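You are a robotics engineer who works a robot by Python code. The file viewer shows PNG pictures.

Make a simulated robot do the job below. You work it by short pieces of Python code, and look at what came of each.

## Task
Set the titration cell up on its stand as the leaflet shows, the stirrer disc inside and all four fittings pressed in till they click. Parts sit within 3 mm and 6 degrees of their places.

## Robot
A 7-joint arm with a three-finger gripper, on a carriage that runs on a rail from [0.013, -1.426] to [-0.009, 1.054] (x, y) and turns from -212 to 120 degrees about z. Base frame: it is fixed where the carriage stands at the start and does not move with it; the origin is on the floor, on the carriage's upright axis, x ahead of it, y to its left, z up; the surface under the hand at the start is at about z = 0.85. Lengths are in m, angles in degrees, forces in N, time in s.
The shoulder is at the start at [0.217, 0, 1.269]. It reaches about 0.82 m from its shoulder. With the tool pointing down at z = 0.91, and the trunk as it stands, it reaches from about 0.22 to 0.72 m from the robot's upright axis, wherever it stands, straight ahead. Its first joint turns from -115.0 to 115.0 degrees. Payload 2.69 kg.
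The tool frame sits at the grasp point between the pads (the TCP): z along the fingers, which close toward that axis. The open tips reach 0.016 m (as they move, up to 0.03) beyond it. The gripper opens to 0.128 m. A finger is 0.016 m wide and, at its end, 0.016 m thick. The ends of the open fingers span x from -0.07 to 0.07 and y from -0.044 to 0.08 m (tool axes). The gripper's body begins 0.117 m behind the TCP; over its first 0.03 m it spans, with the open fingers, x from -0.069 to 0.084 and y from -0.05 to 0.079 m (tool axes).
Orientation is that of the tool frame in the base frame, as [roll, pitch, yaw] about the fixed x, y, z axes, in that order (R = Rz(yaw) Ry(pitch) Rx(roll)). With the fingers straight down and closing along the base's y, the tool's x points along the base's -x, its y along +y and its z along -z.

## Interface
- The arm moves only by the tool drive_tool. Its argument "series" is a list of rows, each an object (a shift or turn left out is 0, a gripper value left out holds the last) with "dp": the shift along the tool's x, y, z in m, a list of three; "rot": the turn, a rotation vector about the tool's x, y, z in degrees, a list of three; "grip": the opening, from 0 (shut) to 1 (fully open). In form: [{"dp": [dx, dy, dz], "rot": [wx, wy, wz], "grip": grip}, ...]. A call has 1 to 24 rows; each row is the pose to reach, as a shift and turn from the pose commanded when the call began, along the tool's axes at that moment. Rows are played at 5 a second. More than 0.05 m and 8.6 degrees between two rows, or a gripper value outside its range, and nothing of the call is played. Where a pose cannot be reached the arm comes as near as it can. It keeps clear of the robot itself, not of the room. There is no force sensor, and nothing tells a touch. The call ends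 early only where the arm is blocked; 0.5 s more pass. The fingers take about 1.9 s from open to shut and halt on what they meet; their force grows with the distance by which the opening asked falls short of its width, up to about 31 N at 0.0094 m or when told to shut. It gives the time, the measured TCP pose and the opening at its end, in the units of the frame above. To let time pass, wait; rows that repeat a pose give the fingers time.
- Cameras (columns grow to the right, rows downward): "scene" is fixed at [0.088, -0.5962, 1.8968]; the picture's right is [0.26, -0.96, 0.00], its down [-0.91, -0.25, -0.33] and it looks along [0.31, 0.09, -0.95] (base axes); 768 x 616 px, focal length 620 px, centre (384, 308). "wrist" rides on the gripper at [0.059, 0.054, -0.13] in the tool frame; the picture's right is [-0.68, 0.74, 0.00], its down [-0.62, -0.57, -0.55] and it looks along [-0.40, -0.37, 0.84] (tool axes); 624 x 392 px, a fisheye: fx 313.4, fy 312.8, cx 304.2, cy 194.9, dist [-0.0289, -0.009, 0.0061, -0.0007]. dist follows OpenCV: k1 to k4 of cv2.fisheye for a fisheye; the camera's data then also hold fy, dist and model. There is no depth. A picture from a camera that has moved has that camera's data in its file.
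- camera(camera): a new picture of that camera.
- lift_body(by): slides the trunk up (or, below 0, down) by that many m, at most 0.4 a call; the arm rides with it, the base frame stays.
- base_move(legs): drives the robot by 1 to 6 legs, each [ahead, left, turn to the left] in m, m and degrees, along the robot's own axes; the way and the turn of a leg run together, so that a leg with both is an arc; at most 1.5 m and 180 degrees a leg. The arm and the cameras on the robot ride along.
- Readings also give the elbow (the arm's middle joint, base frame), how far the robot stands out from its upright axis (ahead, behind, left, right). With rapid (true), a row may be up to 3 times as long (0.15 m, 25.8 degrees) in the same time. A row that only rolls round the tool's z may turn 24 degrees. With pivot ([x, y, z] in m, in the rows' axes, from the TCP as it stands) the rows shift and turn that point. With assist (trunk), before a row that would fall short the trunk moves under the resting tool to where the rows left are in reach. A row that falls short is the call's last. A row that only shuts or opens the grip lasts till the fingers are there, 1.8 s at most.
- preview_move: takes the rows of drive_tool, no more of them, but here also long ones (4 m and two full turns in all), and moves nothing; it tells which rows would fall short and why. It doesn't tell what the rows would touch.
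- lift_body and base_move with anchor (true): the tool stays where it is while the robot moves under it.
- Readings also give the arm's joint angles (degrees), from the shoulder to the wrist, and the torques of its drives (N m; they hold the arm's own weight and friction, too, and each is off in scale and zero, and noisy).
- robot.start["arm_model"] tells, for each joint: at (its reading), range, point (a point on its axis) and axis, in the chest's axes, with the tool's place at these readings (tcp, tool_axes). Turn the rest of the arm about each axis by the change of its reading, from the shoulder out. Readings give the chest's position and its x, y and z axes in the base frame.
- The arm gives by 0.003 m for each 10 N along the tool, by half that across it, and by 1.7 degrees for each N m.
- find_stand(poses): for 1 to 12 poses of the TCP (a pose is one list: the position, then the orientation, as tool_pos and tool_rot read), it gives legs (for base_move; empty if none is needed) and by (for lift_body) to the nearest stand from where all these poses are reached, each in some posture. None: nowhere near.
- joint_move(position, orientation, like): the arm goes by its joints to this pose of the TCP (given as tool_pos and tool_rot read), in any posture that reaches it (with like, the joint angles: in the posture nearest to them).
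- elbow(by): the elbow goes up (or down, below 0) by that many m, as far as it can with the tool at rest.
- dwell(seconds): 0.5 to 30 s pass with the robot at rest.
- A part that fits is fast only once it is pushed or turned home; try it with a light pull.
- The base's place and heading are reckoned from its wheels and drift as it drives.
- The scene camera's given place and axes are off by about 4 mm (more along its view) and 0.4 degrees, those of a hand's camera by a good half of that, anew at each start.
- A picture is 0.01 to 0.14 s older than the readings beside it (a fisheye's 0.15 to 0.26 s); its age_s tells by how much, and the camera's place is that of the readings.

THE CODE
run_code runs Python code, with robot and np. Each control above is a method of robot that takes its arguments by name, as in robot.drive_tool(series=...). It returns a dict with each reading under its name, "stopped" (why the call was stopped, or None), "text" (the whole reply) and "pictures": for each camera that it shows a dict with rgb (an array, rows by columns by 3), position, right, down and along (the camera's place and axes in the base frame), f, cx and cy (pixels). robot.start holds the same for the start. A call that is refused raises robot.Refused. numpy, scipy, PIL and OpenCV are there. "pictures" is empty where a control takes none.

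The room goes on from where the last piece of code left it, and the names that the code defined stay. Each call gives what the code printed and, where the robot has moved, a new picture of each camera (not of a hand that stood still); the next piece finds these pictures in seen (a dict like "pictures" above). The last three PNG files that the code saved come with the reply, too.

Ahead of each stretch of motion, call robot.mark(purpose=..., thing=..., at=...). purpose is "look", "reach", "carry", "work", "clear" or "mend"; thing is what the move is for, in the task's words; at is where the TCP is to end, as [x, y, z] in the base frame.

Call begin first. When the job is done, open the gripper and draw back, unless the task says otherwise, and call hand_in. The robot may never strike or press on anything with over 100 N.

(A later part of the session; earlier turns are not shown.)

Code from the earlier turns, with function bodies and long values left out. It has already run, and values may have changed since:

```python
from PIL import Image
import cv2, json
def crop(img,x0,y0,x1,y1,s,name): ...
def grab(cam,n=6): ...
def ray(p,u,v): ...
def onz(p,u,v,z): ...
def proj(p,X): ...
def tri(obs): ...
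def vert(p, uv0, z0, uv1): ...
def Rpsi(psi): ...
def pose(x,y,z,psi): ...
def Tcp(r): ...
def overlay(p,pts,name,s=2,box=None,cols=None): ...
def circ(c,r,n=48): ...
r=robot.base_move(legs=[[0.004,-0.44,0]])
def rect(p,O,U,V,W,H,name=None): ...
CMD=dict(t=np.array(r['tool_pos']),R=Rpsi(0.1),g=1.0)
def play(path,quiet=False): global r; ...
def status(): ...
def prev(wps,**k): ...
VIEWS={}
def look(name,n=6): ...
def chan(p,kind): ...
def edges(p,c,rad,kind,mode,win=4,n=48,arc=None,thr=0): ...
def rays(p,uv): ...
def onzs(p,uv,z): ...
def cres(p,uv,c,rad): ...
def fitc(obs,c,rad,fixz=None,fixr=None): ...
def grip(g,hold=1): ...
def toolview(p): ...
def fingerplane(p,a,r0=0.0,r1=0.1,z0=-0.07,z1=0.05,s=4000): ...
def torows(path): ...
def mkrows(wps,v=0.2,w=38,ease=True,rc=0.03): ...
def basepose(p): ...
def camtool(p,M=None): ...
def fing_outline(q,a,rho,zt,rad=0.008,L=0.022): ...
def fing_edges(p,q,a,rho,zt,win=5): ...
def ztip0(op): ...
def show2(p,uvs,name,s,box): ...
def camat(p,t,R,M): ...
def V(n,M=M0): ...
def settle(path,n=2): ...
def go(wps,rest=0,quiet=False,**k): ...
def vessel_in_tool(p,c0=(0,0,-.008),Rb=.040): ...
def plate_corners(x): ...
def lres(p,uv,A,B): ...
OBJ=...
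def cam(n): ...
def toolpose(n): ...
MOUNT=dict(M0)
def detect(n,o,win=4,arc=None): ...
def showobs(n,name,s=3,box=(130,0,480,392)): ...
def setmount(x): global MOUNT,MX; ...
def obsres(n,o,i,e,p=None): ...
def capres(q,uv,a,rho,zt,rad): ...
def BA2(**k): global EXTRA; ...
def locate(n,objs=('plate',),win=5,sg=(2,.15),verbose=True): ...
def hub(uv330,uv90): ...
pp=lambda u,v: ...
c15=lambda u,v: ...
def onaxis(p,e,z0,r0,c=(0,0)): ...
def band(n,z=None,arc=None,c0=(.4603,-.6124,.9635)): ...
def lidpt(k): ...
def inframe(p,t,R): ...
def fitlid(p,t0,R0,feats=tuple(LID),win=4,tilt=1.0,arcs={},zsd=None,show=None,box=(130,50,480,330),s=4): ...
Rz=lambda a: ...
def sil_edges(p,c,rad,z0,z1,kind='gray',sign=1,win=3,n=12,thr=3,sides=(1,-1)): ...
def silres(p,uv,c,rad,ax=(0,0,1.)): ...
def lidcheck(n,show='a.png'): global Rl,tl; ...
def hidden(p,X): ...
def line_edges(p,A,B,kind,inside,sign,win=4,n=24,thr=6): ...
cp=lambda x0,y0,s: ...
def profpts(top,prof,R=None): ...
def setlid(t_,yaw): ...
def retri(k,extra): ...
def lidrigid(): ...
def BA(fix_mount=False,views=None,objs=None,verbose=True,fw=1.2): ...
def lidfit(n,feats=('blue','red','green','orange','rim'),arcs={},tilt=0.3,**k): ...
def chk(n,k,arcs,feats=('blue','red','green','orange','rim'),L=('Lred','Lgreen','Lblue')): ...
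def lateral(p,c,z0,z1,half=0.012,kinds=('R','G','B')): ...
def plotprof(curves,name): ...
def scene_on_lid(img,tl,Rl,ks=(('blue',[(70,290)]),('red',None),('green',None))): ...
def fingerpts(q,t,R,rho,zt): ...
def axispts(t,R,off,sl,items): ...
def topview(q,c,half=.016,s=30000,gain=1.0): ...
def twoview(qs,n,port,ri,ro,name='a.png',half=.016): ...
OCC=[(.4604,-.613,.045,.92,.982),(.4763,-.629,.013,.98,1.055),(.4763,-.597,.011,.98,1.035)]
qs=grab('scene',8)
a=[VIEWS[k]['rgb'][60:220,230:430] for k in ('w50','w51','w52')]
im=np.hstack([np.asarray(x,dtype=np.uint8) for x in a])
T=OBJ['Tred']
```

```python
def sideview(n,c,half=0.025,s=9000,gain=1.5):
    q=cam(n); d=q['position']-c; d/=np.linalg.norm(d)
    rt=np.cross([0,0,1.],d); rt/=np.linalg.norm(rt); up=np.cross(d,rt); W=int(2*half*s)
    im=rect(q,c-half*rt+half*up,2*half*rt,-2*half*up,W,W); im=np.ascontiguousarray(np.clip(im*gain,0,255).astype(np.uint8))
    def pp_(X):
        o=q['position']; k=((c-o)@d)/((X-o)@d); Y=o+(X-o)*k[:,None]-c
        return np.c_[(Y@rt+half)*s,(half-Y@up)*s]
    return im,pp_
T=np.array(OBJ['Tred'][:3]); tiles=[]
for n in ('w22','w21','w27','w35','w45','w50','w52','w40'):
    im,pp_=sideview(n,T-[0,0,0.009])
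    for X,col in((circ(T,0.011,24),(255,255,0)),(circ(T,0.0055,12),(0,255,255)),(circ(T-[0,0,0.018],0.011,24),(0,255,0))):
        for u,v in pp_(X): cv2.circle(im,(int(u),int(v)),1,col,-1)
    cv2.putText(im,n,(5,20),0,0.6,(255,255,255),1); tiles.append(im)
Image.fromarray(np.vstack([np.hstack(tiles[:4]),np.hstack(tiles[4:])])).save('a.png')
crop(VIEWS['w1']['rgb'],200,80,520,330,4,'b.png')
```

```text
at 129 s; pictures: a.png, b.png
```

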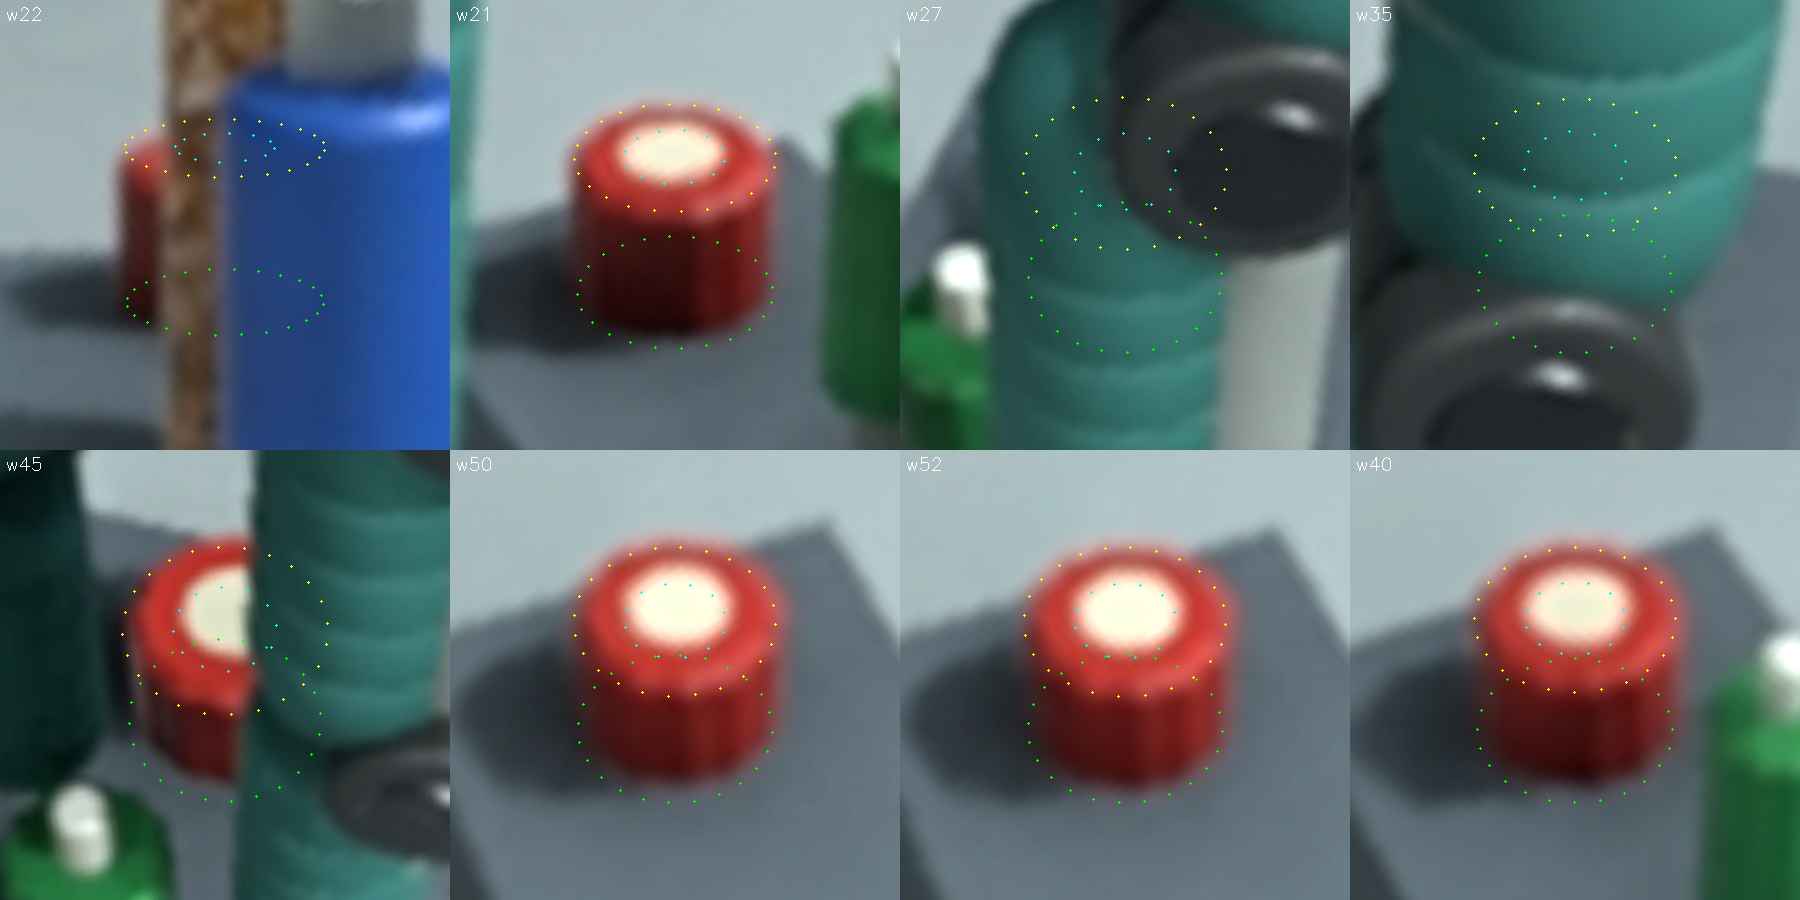

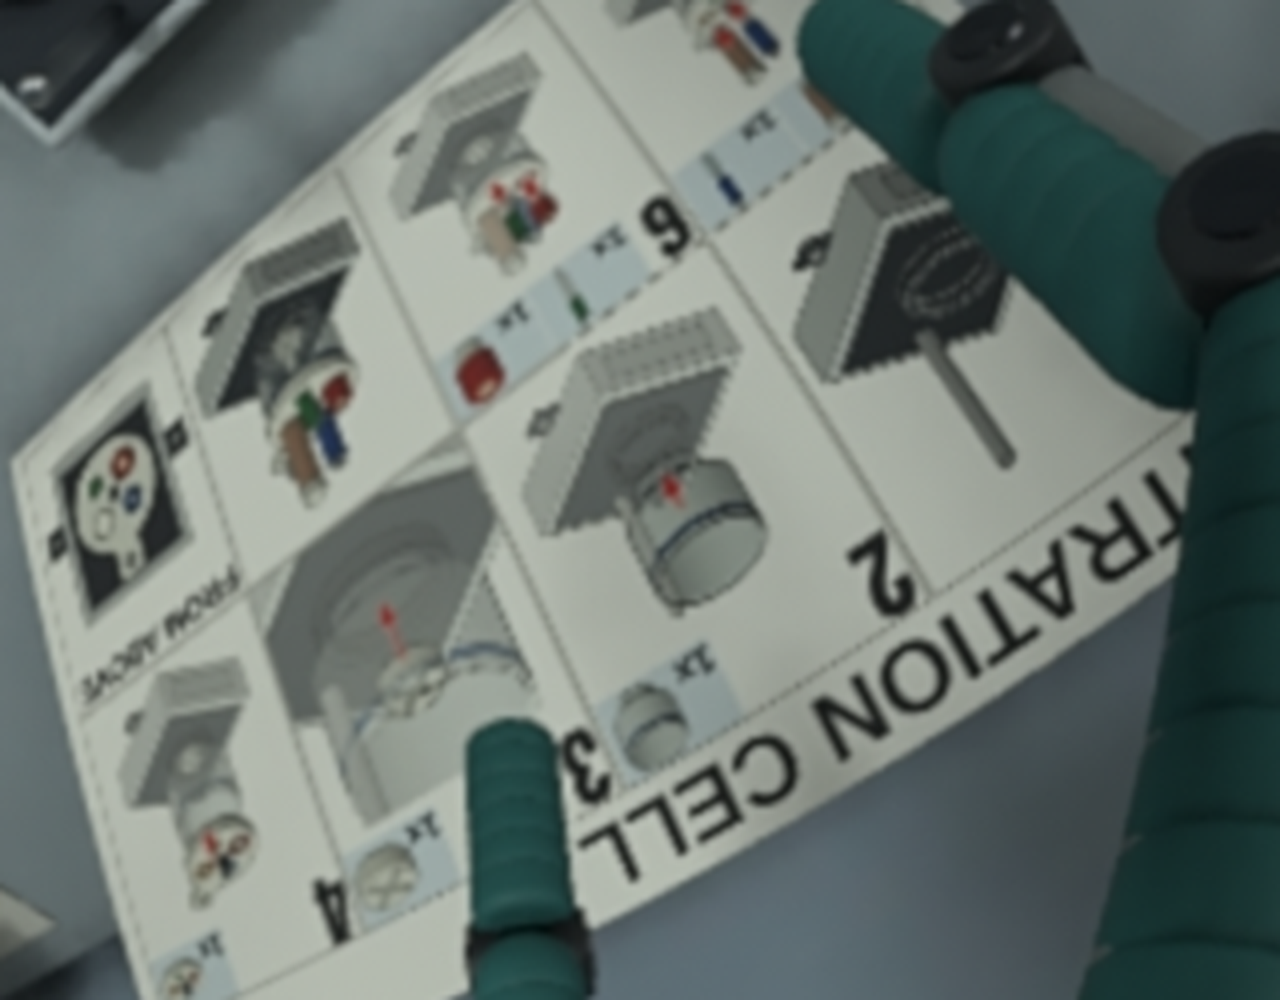

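```python
PSI=-67; D=0.0103; uo=np.array([np.cos(np.radians(143)),np.sin(np.radians(143)),0])
go([((0.4442,-0.6287,1.0266),None,None,0.015)],rest=1)
robot.mark(purpose='clear',thing='green tip',at=[0.4442,-0.6287,1.085])
grip(0.155)
H=np.array([0.3525,-0.7876,0.931])+D*uo; print(H)
wps=[((0.4442,-0.6287,1.088),None,None,0.12),((H[0],H[1],0.985),PSI,0.29,0.2),(H,None,None,0.08)]
prev(wps)
print(r['opening'])
```

```text
t 130.1 cmd [ 0.4442 -0.6287  1.0266] meas-cmd mm [ 0.4  0.7 -0.2] rot err [0.31 0.03 0.2 ] open 0.0146 q [-17.5, 64.4, 37.1, 116.1, -7.9, 31.3, -41.9] tq [-0.13, -0.68, -12.57, -3.32, -0.04, 0.15, 0.02] chest [0.0026, -0.4305, 1.2919]
t 130.7 cmd [ 0.4442 -0.6287  1.0266] meas-cmd mm [ 0.5  0.6 -0.1] rot err [0.24 0.15 0.2 ] open 0.0196 q [-17.5, 64.2, 37.1, 116.0, -8.0, 31.5, -41.8] tq [-1.2, 0.5, -12.21, -2.81, 0.09, 0.0, -0.08] chest [0.0025, -0.4304, 1.2919]
[ 0.3443 -0.7814  0.931 ]
every row is in reach
0.0196
at 131 s; pictures: scene, wrist
```

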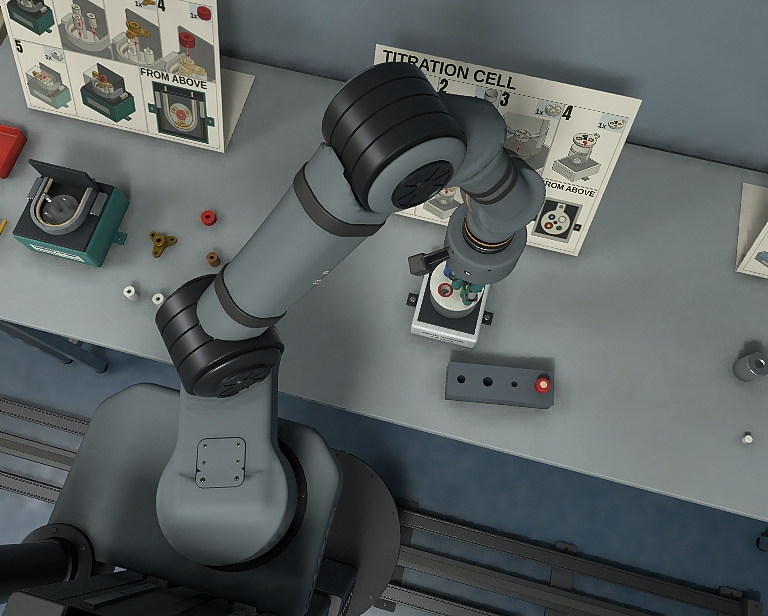

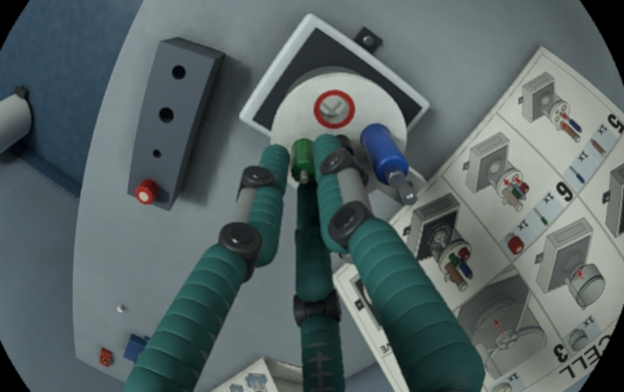

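```python
q=camtool(VIEWS['w17']); ims=[]
for ps in (-67,53,173):
    Rt=Rpsi(ps); c=Rt.inv().apply(-D*uo)
    P=[circ(c+[0,0,0.018],0.011,48),circ(c+[0,0,0.018],0.0055,24),circ(c+[0,0,0.035],0.011,48),circ(c+[0,0,0.044],0.008,36),np.vstack([circ(c+[0,0,0.049],0.0085,48),circ(c+[0,0,0.049],0.012,48)])]
    overlay(q,P,'a.png',5,(250,110,370,230)); ims.append(np.array(Image.open('a.png'))); print(ps,c)
Image.fromarray(np.hstack(ims)).save('a.png')
```

```text
-67 [-0.0089  0.0052  0.    ]
53 [-0.     -0.0103 -0.    ]
173 [0.0089 0.0052 0.    ]
at 131 s; pictures: a.png
```

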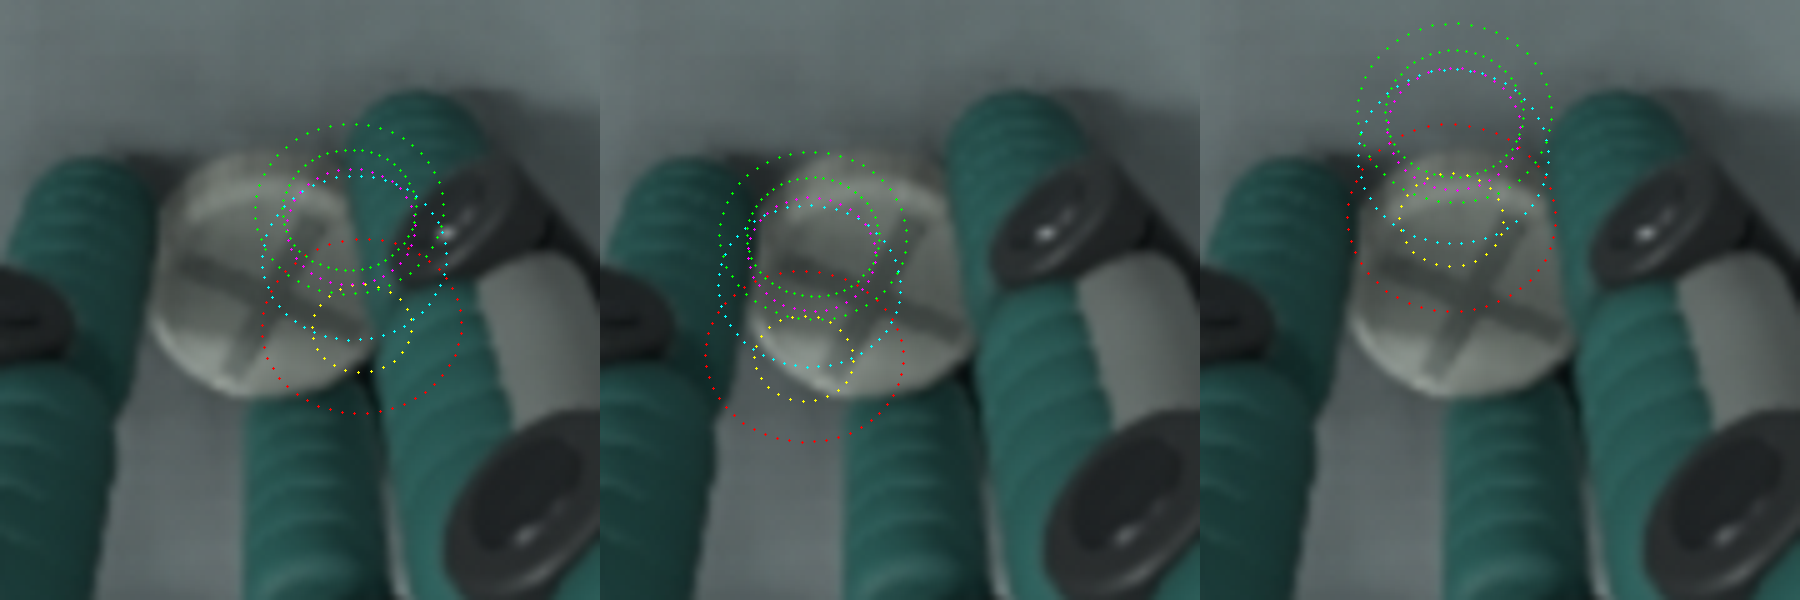

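```python
PSI=53
wps=[((0.4442,-0.6287,1.088),None,None,0.12),((H[0],H[1],0.985),PSI,0.29,0.2),(H,None,None,0.08)]
prev(wps)
path=settle(mkrows(wps),2)
k=next(i for i,p in enumerate(path) if p[2]>0.2)
for p in path: print(np.round(p[0],4),round(p[1].as_euler('xyz',degrees=True)[2],1),p[2])
robot.mark(purpose='reach',thing='red septum cap',at=H.tolist())
play(path)
look('w53',8); qs=grab('scene',8)
q=camtool(VIEWS['w53']); c=np.array([0,-D,0])
overlay(q,[circ(c+[0,0,0.018],0.011,48),circ(c+[0,0,0.018],0.0055,24),circ(c+[0,0,0.035],0.011,48)],'a.png',9,(245,120,365,230))
crop(qs['rgb'],480,330,610,440,8,'b.png')
```

```text
every row is in reach
[ 0.4442 -0.6287  1.0324] 167.0 0.155
[ 0.4442 -0.6287  1.05  ] 167.0 0.155
[ 0.444  -0.629   1.0728] 167.0 0.155
[ 0.4392 -0.6363  1.0813] 169.8 0.29
[ 0.4288 -0.6523  1.0721] 177.2 0.29
[ 0.4176 -0.6694  1.0606] -175.4 0.29
[ 0.4064 -0.6865  1.049 ] -168.0 0.29
[ 0.3951 -0.7037  1.0374] -160.6 0.29
[ 0.3839 -0.7208  1.0259] -153.2 0.29
[ 0.3727 -0.7379  1.0143] -145.8 0.29
[ 0.3615 -0.7551  1.0028] -138.4 0.29
[ 0.3506 -0.7717  0.9911] -131.0 0.29
[ 0.3448 -0.7806  0.9776] -127.0 0.29
[ 0.3443 -0.7814  0.9622] -127.0 0.29
[ 0.3443 -0.7814  0.9466] -127.0 0.29
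[ 0.3443 -0.7814  0.9349] -127.0 0.29
[ 0.3443 -0.7814  0.931 ] -127.0 0.29
[ 0.3443 -0.7814  0.931 ] -127.0 0.29
[ 0.3443 -0.7814  0.931 ] -127.0 0.29
t 134.6 cmd [ 0.3443 -0.7814  0.931 ] meas-cmd mm [-0.3  0.4 -0.5] rot err [-0.04 -0.22 -0.1 ] open 0.0367 q [7.3, 62.3, 55.4, 108.9, -4.0, 18.0, -127.4] tq [-1.26, -0.28, -13.72, -1.57, 0.03, 0.07, 0.0] chest [0.0026, -0.4304, 1.2917]
at 135 s; pictures: scene, wrist, a.png, b.png
```

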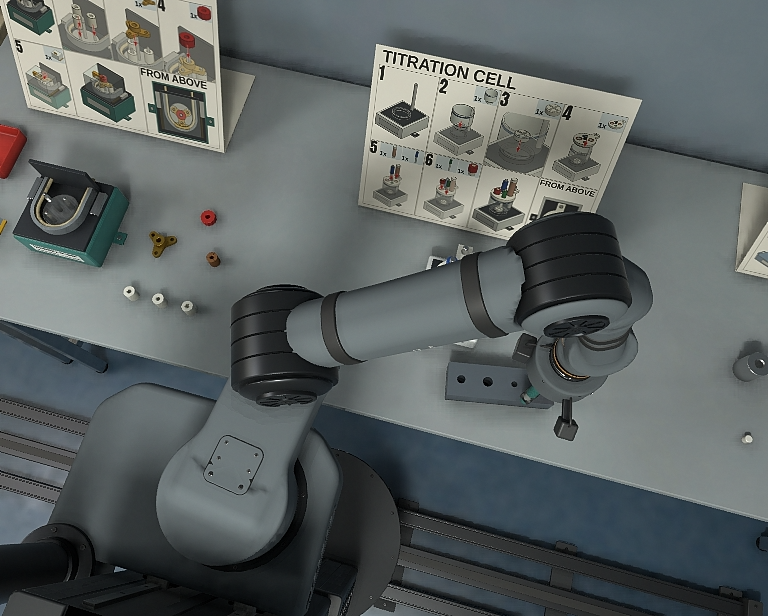

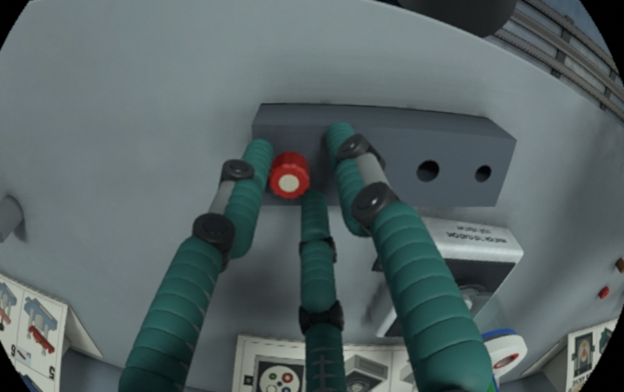

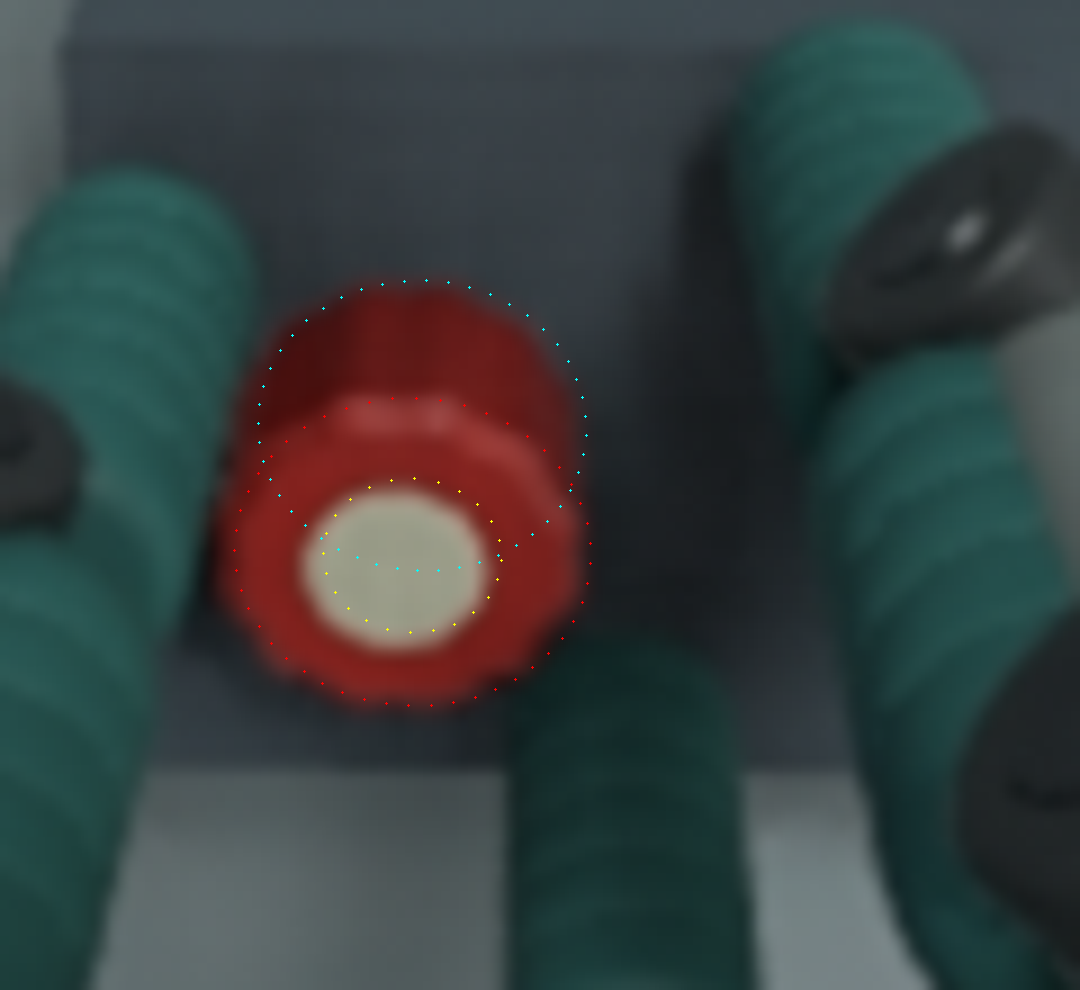

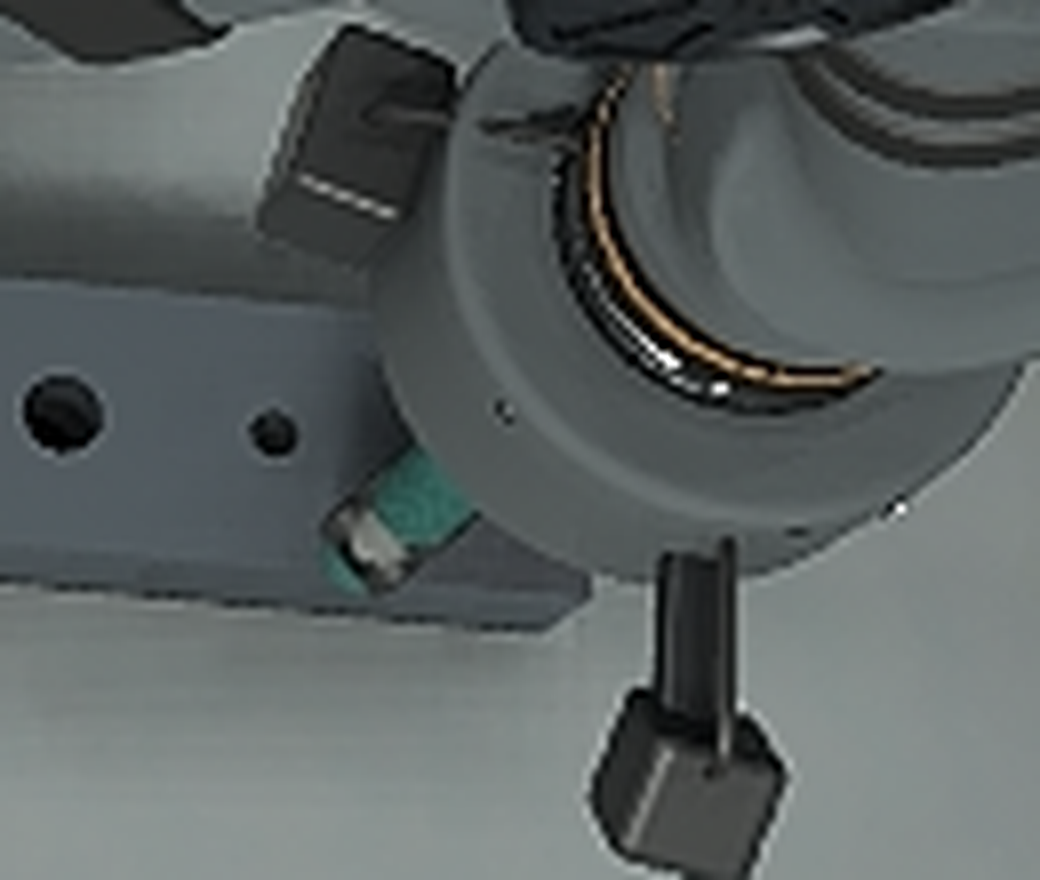

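```python
def capfit(n,z,c0=(0.0005,-0.0112),show=None):
    q=camtool(VIEWS[n]); c=np.array([c0[0],c0[1],z])
    for it in range(2):
        e=edges(q,c,0.0056,'G',-1,win=3,n=36,thr=5); c,rs,sd=fitc([(q,e)],c,0.0056,fixz=z)
    return c,rs,sd,e
for z in (0.015,0.017,0.019):
    c,rs,sd,e=capfit('w53',z); print(z,np.round(c*1e3,2),round(rs*1e3,2),round(sd,2),len(e))
# septum in earlier views
obs=[]
for n in ('w20','w21','w31','w32','w40','w41','w44','w48','w49','w50','w52'):
    q=cam(n); e=edges(q,T,0.0056,'G',-1,win=2.5,n=24,thr=5); 
    if len(e)>15:
        cc,rr,sd=fitc([(q,e)],T,0.0056,fixz=0.9125); obs.append((q,e)); print(n,cc,round(rr*1e3,2))
print(fitc(obs,T,0.0056))
try:
    t,R=locate('w53',('plate',))
except Exception as ex: print(ex); t,R=toolpose('w53')
print(t,VIEWS['w53']['meas'][0])
q=cam('w53'); e=edges(q,t+R.apply(c),0.0056,'G',-1,win=3,n=36,thr=5)
cc,rr,sd=fitc(obs+[(q,e)]*3,T,0.0056); print(cc,rr,sd,R.inv().apply(cc-t))
```

```text
0.015 [  1.18 -10.45  15.  ] 5.5 0.1 36
0.017 [  0.39 -11.34  17.  ] 5.59 0.1 36
0.019 [ -0.4  -12.22  19.  ] 5.66 0.11 36
w20 [ 0.353  -0.7862  0.9125] 5.59
w21 [ 0.3532 -0.7867  0.9125] 5.55
w31 [ 0.3523 -0.7879  0.9125] 5.63
w32 [ 0.3523 -0.7881  0.9125] 5.65
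w40 [ 0.3519 -0.7881  0.9125] 5.61
w41 [ 0.3521 -0.7877  0.9125] 5.6
w44 [ 0.3522 -0.788   0.9125] 5.65
w48 [ 0.3517 -0.7884  0.9125] 5.63
w49 [ 0.3518 -0.7886  0.9125] 5.64
w50 [ 0.3519 -0.7885  0.9125] 5.69
w52 [ 0.352  -0.7878  0.9125] 5.64
(array([ 0.3515, -0.7906,  0.9097]), np.float64(0.005687604480136112), np.float64(0.2240988658090814))
w53 tool [ 0.3448 -0.7803  0.9293] -cmd mm [ 0.6  1.1 -1.7] rot-cmd [-0.09 -0.2  -0.02] corr [ 0.62  1.41 -1.32 -0.04 -0.05  0.04] rms 0.27
[ 0.3448 -0.7803  0.9293] [ 0.344  -0.781   0.9305]
[ 0.3529 -0.7874  0.9134] 0.005577880059992001 0.7202754094089614 [ 0.0009 -0.0106  0.0159]
at 135 s; pictures: none, as the robot has not moved
```

```python
p=CMD['t']+CMD['R'].apply([0.0006,-0.0007,0]); print(p)
play([(p,CMD['R'],CMD['g']),(p,CMD['R'],CMD['g']),(p,CMD['R'],0.14),(p,CMD['R'],0.14),(p,CMD['R'],0.14)])
look('w54',8)
c,rs,sd,e=capfit('w54',0.0168); print(np.round(c*1e3,2),rs,sd)
q=camtool(VIEWS['w54']); c0=c*[1,1,0]
overlay(q,[circ(c0+[0,0,0.0175],0.0112,48),circ(c,0.0056,24),circ(c0+[0,0,0.035],0.011,48)],'a.png',9,(245,120,365,230))
```

```text
[ 0.3445 -0.7823  0.931 ]
t 140.7 cmd [ 0.3445 -0.7823  0.931 ] meas-cmd mm [-0.6 -0.7 -0.4] rot err [-0.04 -0.22 -0.1 ] open 0.027 q [7.5, 62.1, 55.4, 108.7, -4.1, 18.2, -127.4] tq [-0.66, -0.41, -13.85, -1.99, 0.01, 0.07, -0.03] chest [0.0026, -0.4304, 1.2917]
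[-0.11 -9.78 16.8 ] 0.005588507569823006 0.10948223683480847
at 144 s; pictures: scene, wrist, a.png
```

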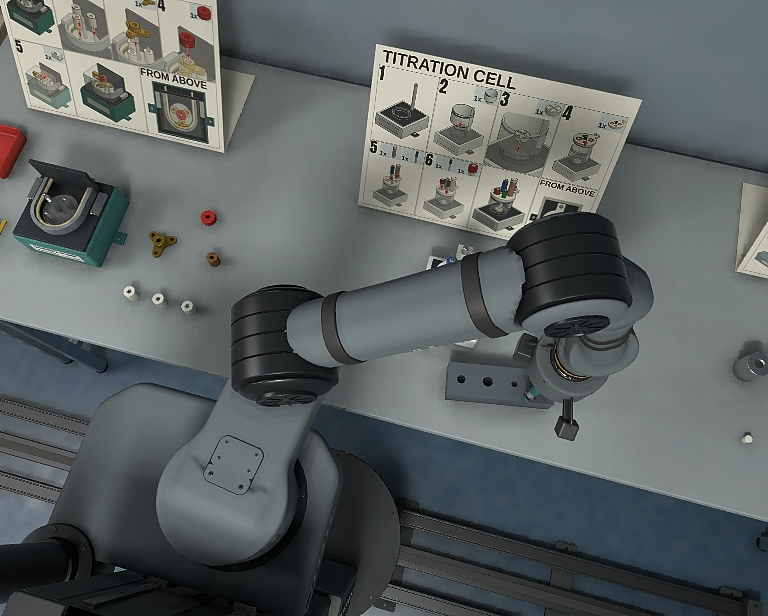

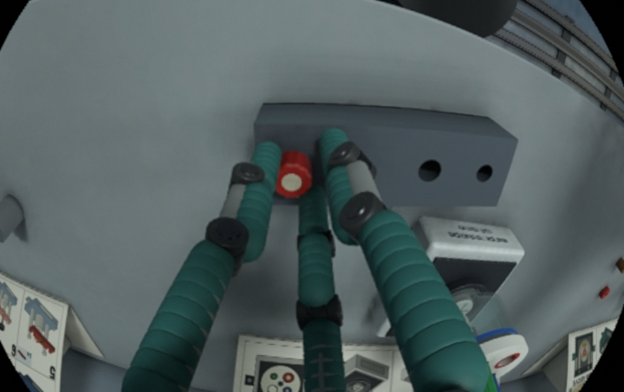

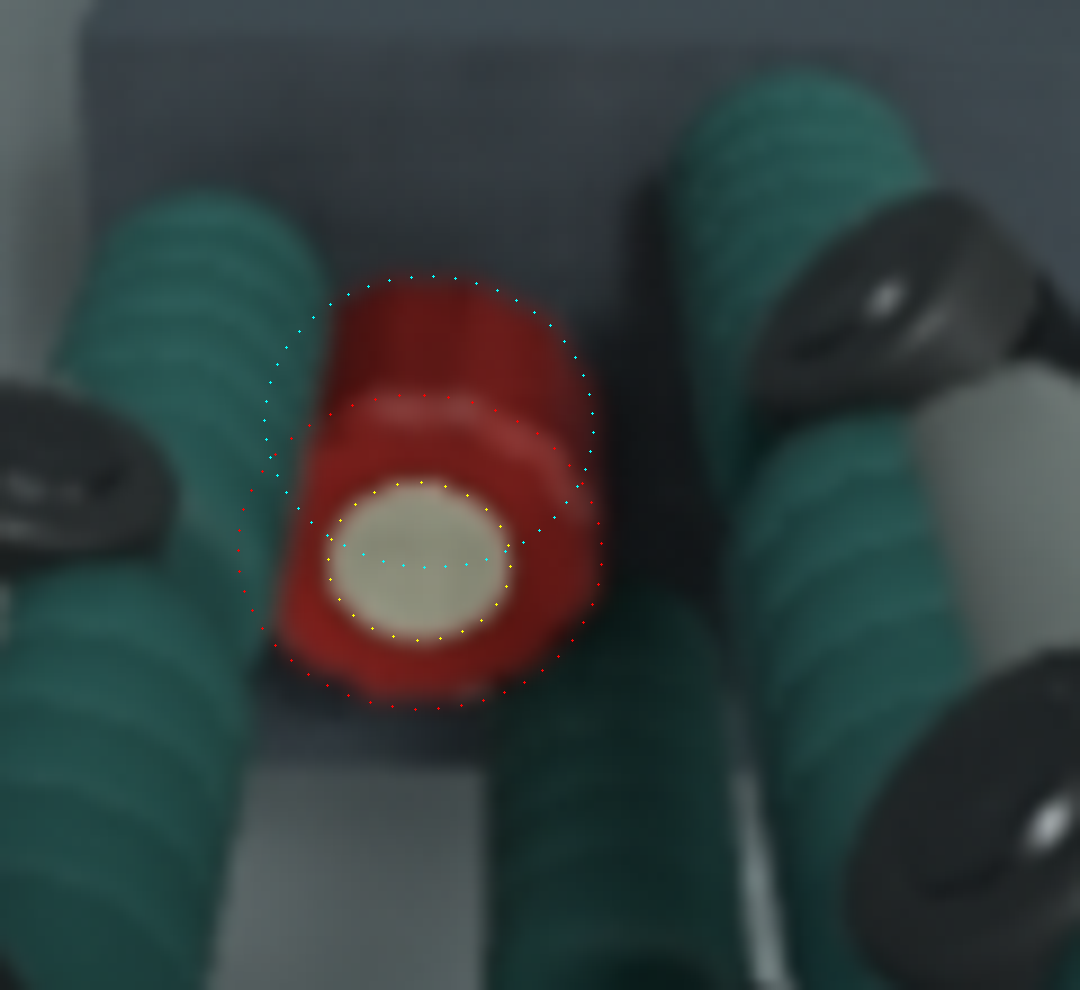

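```python
for i in range(3):
    rr=robot.camera(camera='wrist'); p_=rr['pictures']['wrist']; print({k:v for k,v in rr.items() if k in('clock','opening','tool_pos')})
    p_['cmd']=(CMD['t'].copy(),CMD['R']); VIEWS['tmp']=p_
    c,rs,sd,e=capfit('tmp',0.0168,(0,-0.0098)); print(np.round(c*1e3,2),rs,sd)
look('w55',6); c,rs,sd,e=capfit('w55',0.0168,(0,-0.0098)); print(np.round(c*1e3,2),rs,sd)
q=camtool(VIEWS['w55']); c0=c*[1,1,0]
overlay(q,[circ(c0+[0,0,0.0175],0.0112,48),circ(c,0.0056,24),circ(c0+[0,0,0.035],0.011,48)],'a.png',9,(245,120,365,230)); del VIEWS['tmp']
```

```text
{}
[-0.1  -9.78 16.8 ] 0.005583570070720835 0.08871207812518765
{}
[-0.1  -9.79 16.8 ] 0.005590755710519627 0.08469002783689512
{}
[-0.11 -9.79 16.8 ] 0.005584991957815761 0.09863563084543207
[-0.12 -9.78 16.8 ] 0.0055889991116412725 0.09716779474809852
at 150 s; pictures: a.png
```

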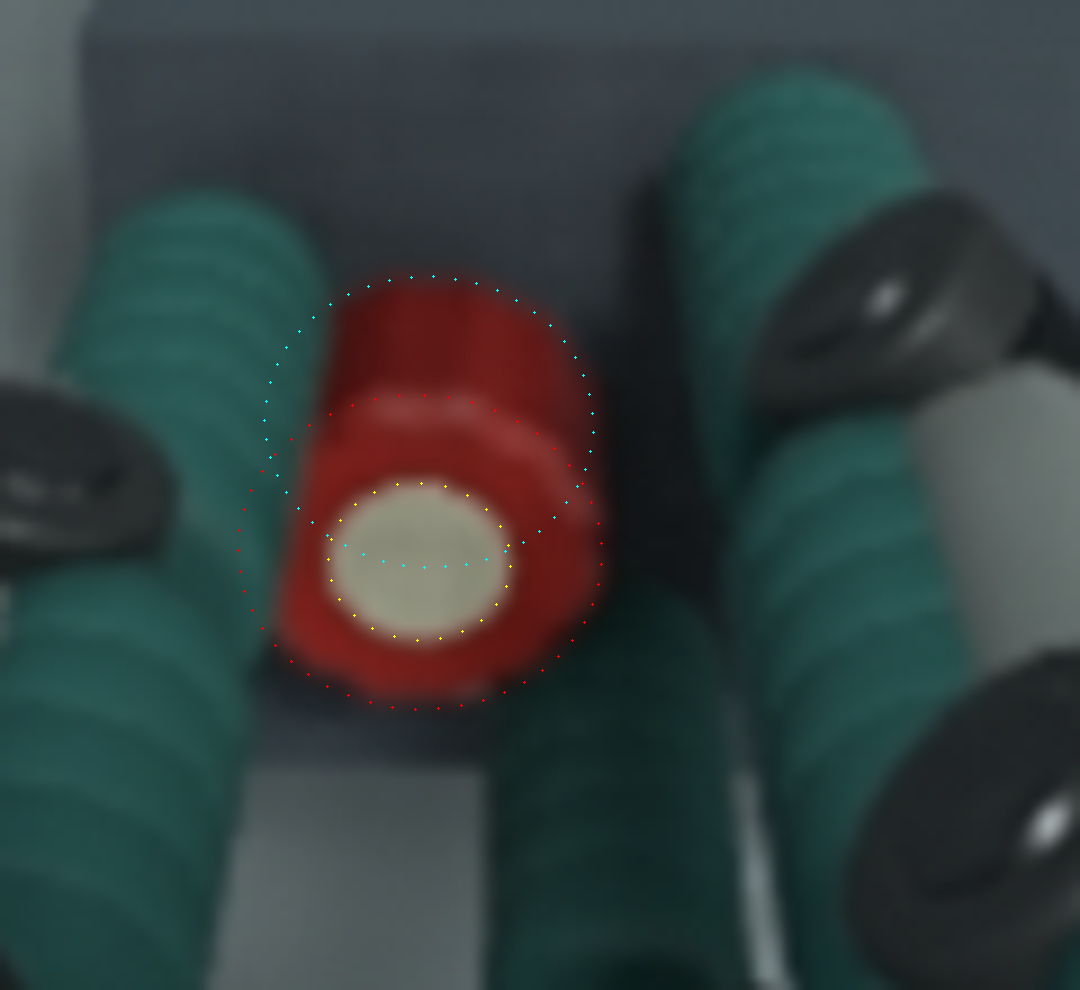

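```python
robot.mark(purpose='carry',thing='red septum cap',at=[0.4366,-0.5911,1.017])
go([((CMD['t'][0],CMD['t'][1],0.958),None,None,0.06)],rest=1)
look('w56',4); c,rs,sd,e=capfit('w56',0.0168,(0,-0.0098)); print(np.round(c*1e3,2),rs,sd)
q=camtool(VIEWS['w56']); c0=c*[1,1,0]
overlay(q,[circ(c0+[0,0,0.0175],0.0112,48),circ(c,0.0056,24),circ(c0+[0,0,0.035],0.011,48),circ(c0+[0,0,0.045],0.008,48)],'a.png',9,(245,120,365,230))
```

```text
t 151.4 cmd [ 0.3445 -0.7823  0.958 ] meas-cmd mm [ 0.3  1.2 -1.2] rot err [ 0.02 -0.14 -0.1 ] open 0.027 q [7.7, 61.7, 50.5, 110.5, -5.1, 21.8, -128.1] tq [-0.02, -0.41, -13.97, -2.09, -0.05, 0.14, -0.06] chest [0.0026, -0.4304, 1.2917]
[-0.12 -9.77 16.8 ] 0.005591976215708841 0.0879125580158562
at 153 s; pictures: scene, wrist, a.png
```

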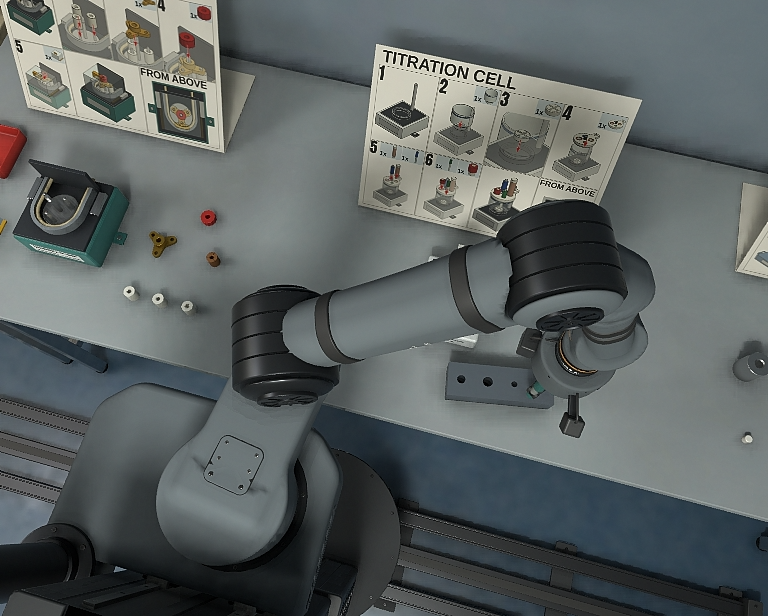

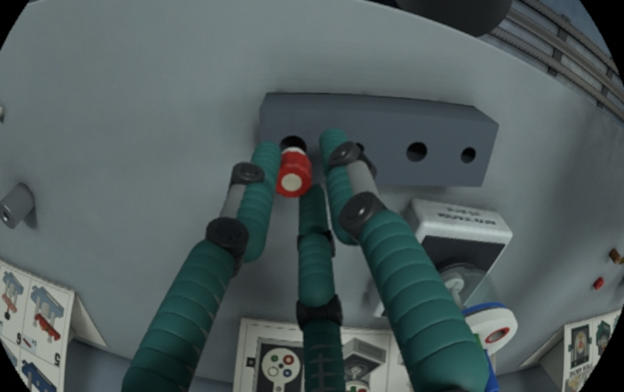

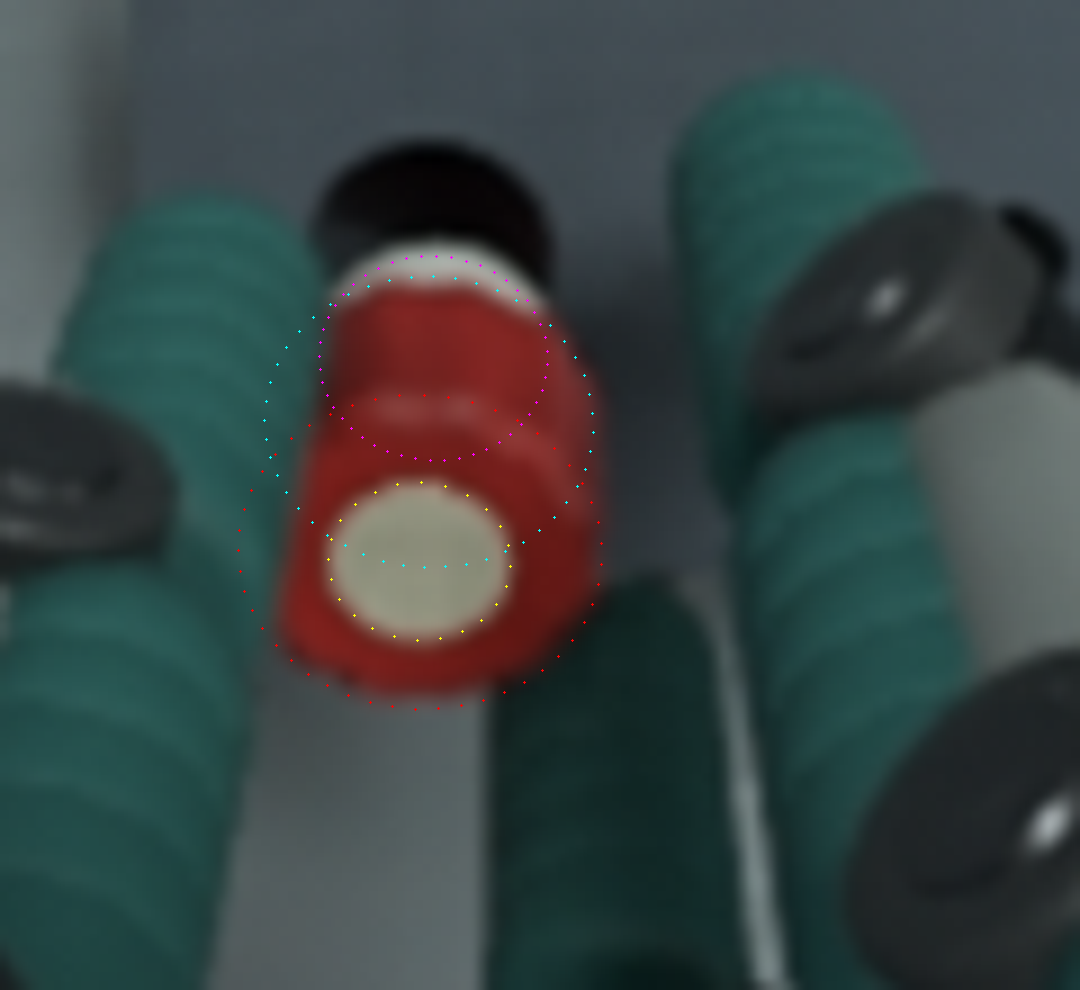

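```python
q=camtool(VIEWS['w56'])
for z in (0.046,0.047,0.048,0.049):
    cs=np.array([-0.0002,-0.0097,z]); e=edges(q,cs,0.008,'G',-1,win=2,n=72,arc=[(0,90)],thr=5)
    cc,rr,sd=fitc([(q,e)],cs,0.008,fixz=z,fixr=0.008); print(z,np.round(cc*1e3,2),round(sd,2),len(e))
port=np.array([0.4445,-0.5971,0]); Hh=port-CMD['R'].apply([-0.0002,-0.0097,0]); Hh[2]=1.036; print(Hh)
wps=[((0.390,-0.612,1.046),None,None,0.16),(Hh,None,None,0.07)]
prev(wps)
go(wps,rest=2)
look('w57',5); qs=grab('scene',4)
crop(VIEWS['w57']['rgb'],200,70,420,290,5,'b.png'); crop(qs['rgb'],390,240,500,350,8,'a.png')
```

```text
0.046 [ 0.25 -9.34 46.  ] 0.17 19
0.047 [-0.04 -9.66 47.  ] 0.16 19
0.048 [-0.39 -9.96 48.  ] 0.17 19
0.049 [ -0.69 -10.29  49.  ] 0.16 19
[ 0.4366 -0.5914  1.036 ]
every row is in reach
t 158.4 cmd [ 0.4366 -0.5914  1.036 ] meas-cmd mm [ 0.3  0.9 -0.1] rot err [-0.04 -0.22 -0.1 ] open 0.027 q [-16.9, 59.9, 31.4, 125.5, -6.5, 26.6, -102.8] tq [-0.38, 0.03, -11.02, -1.95, 0.1, -0.02, -0.08] chest [0.0035, -0.43, 1.289]
at 162 s; pictures: scene, wrist, b.png, a.png
```

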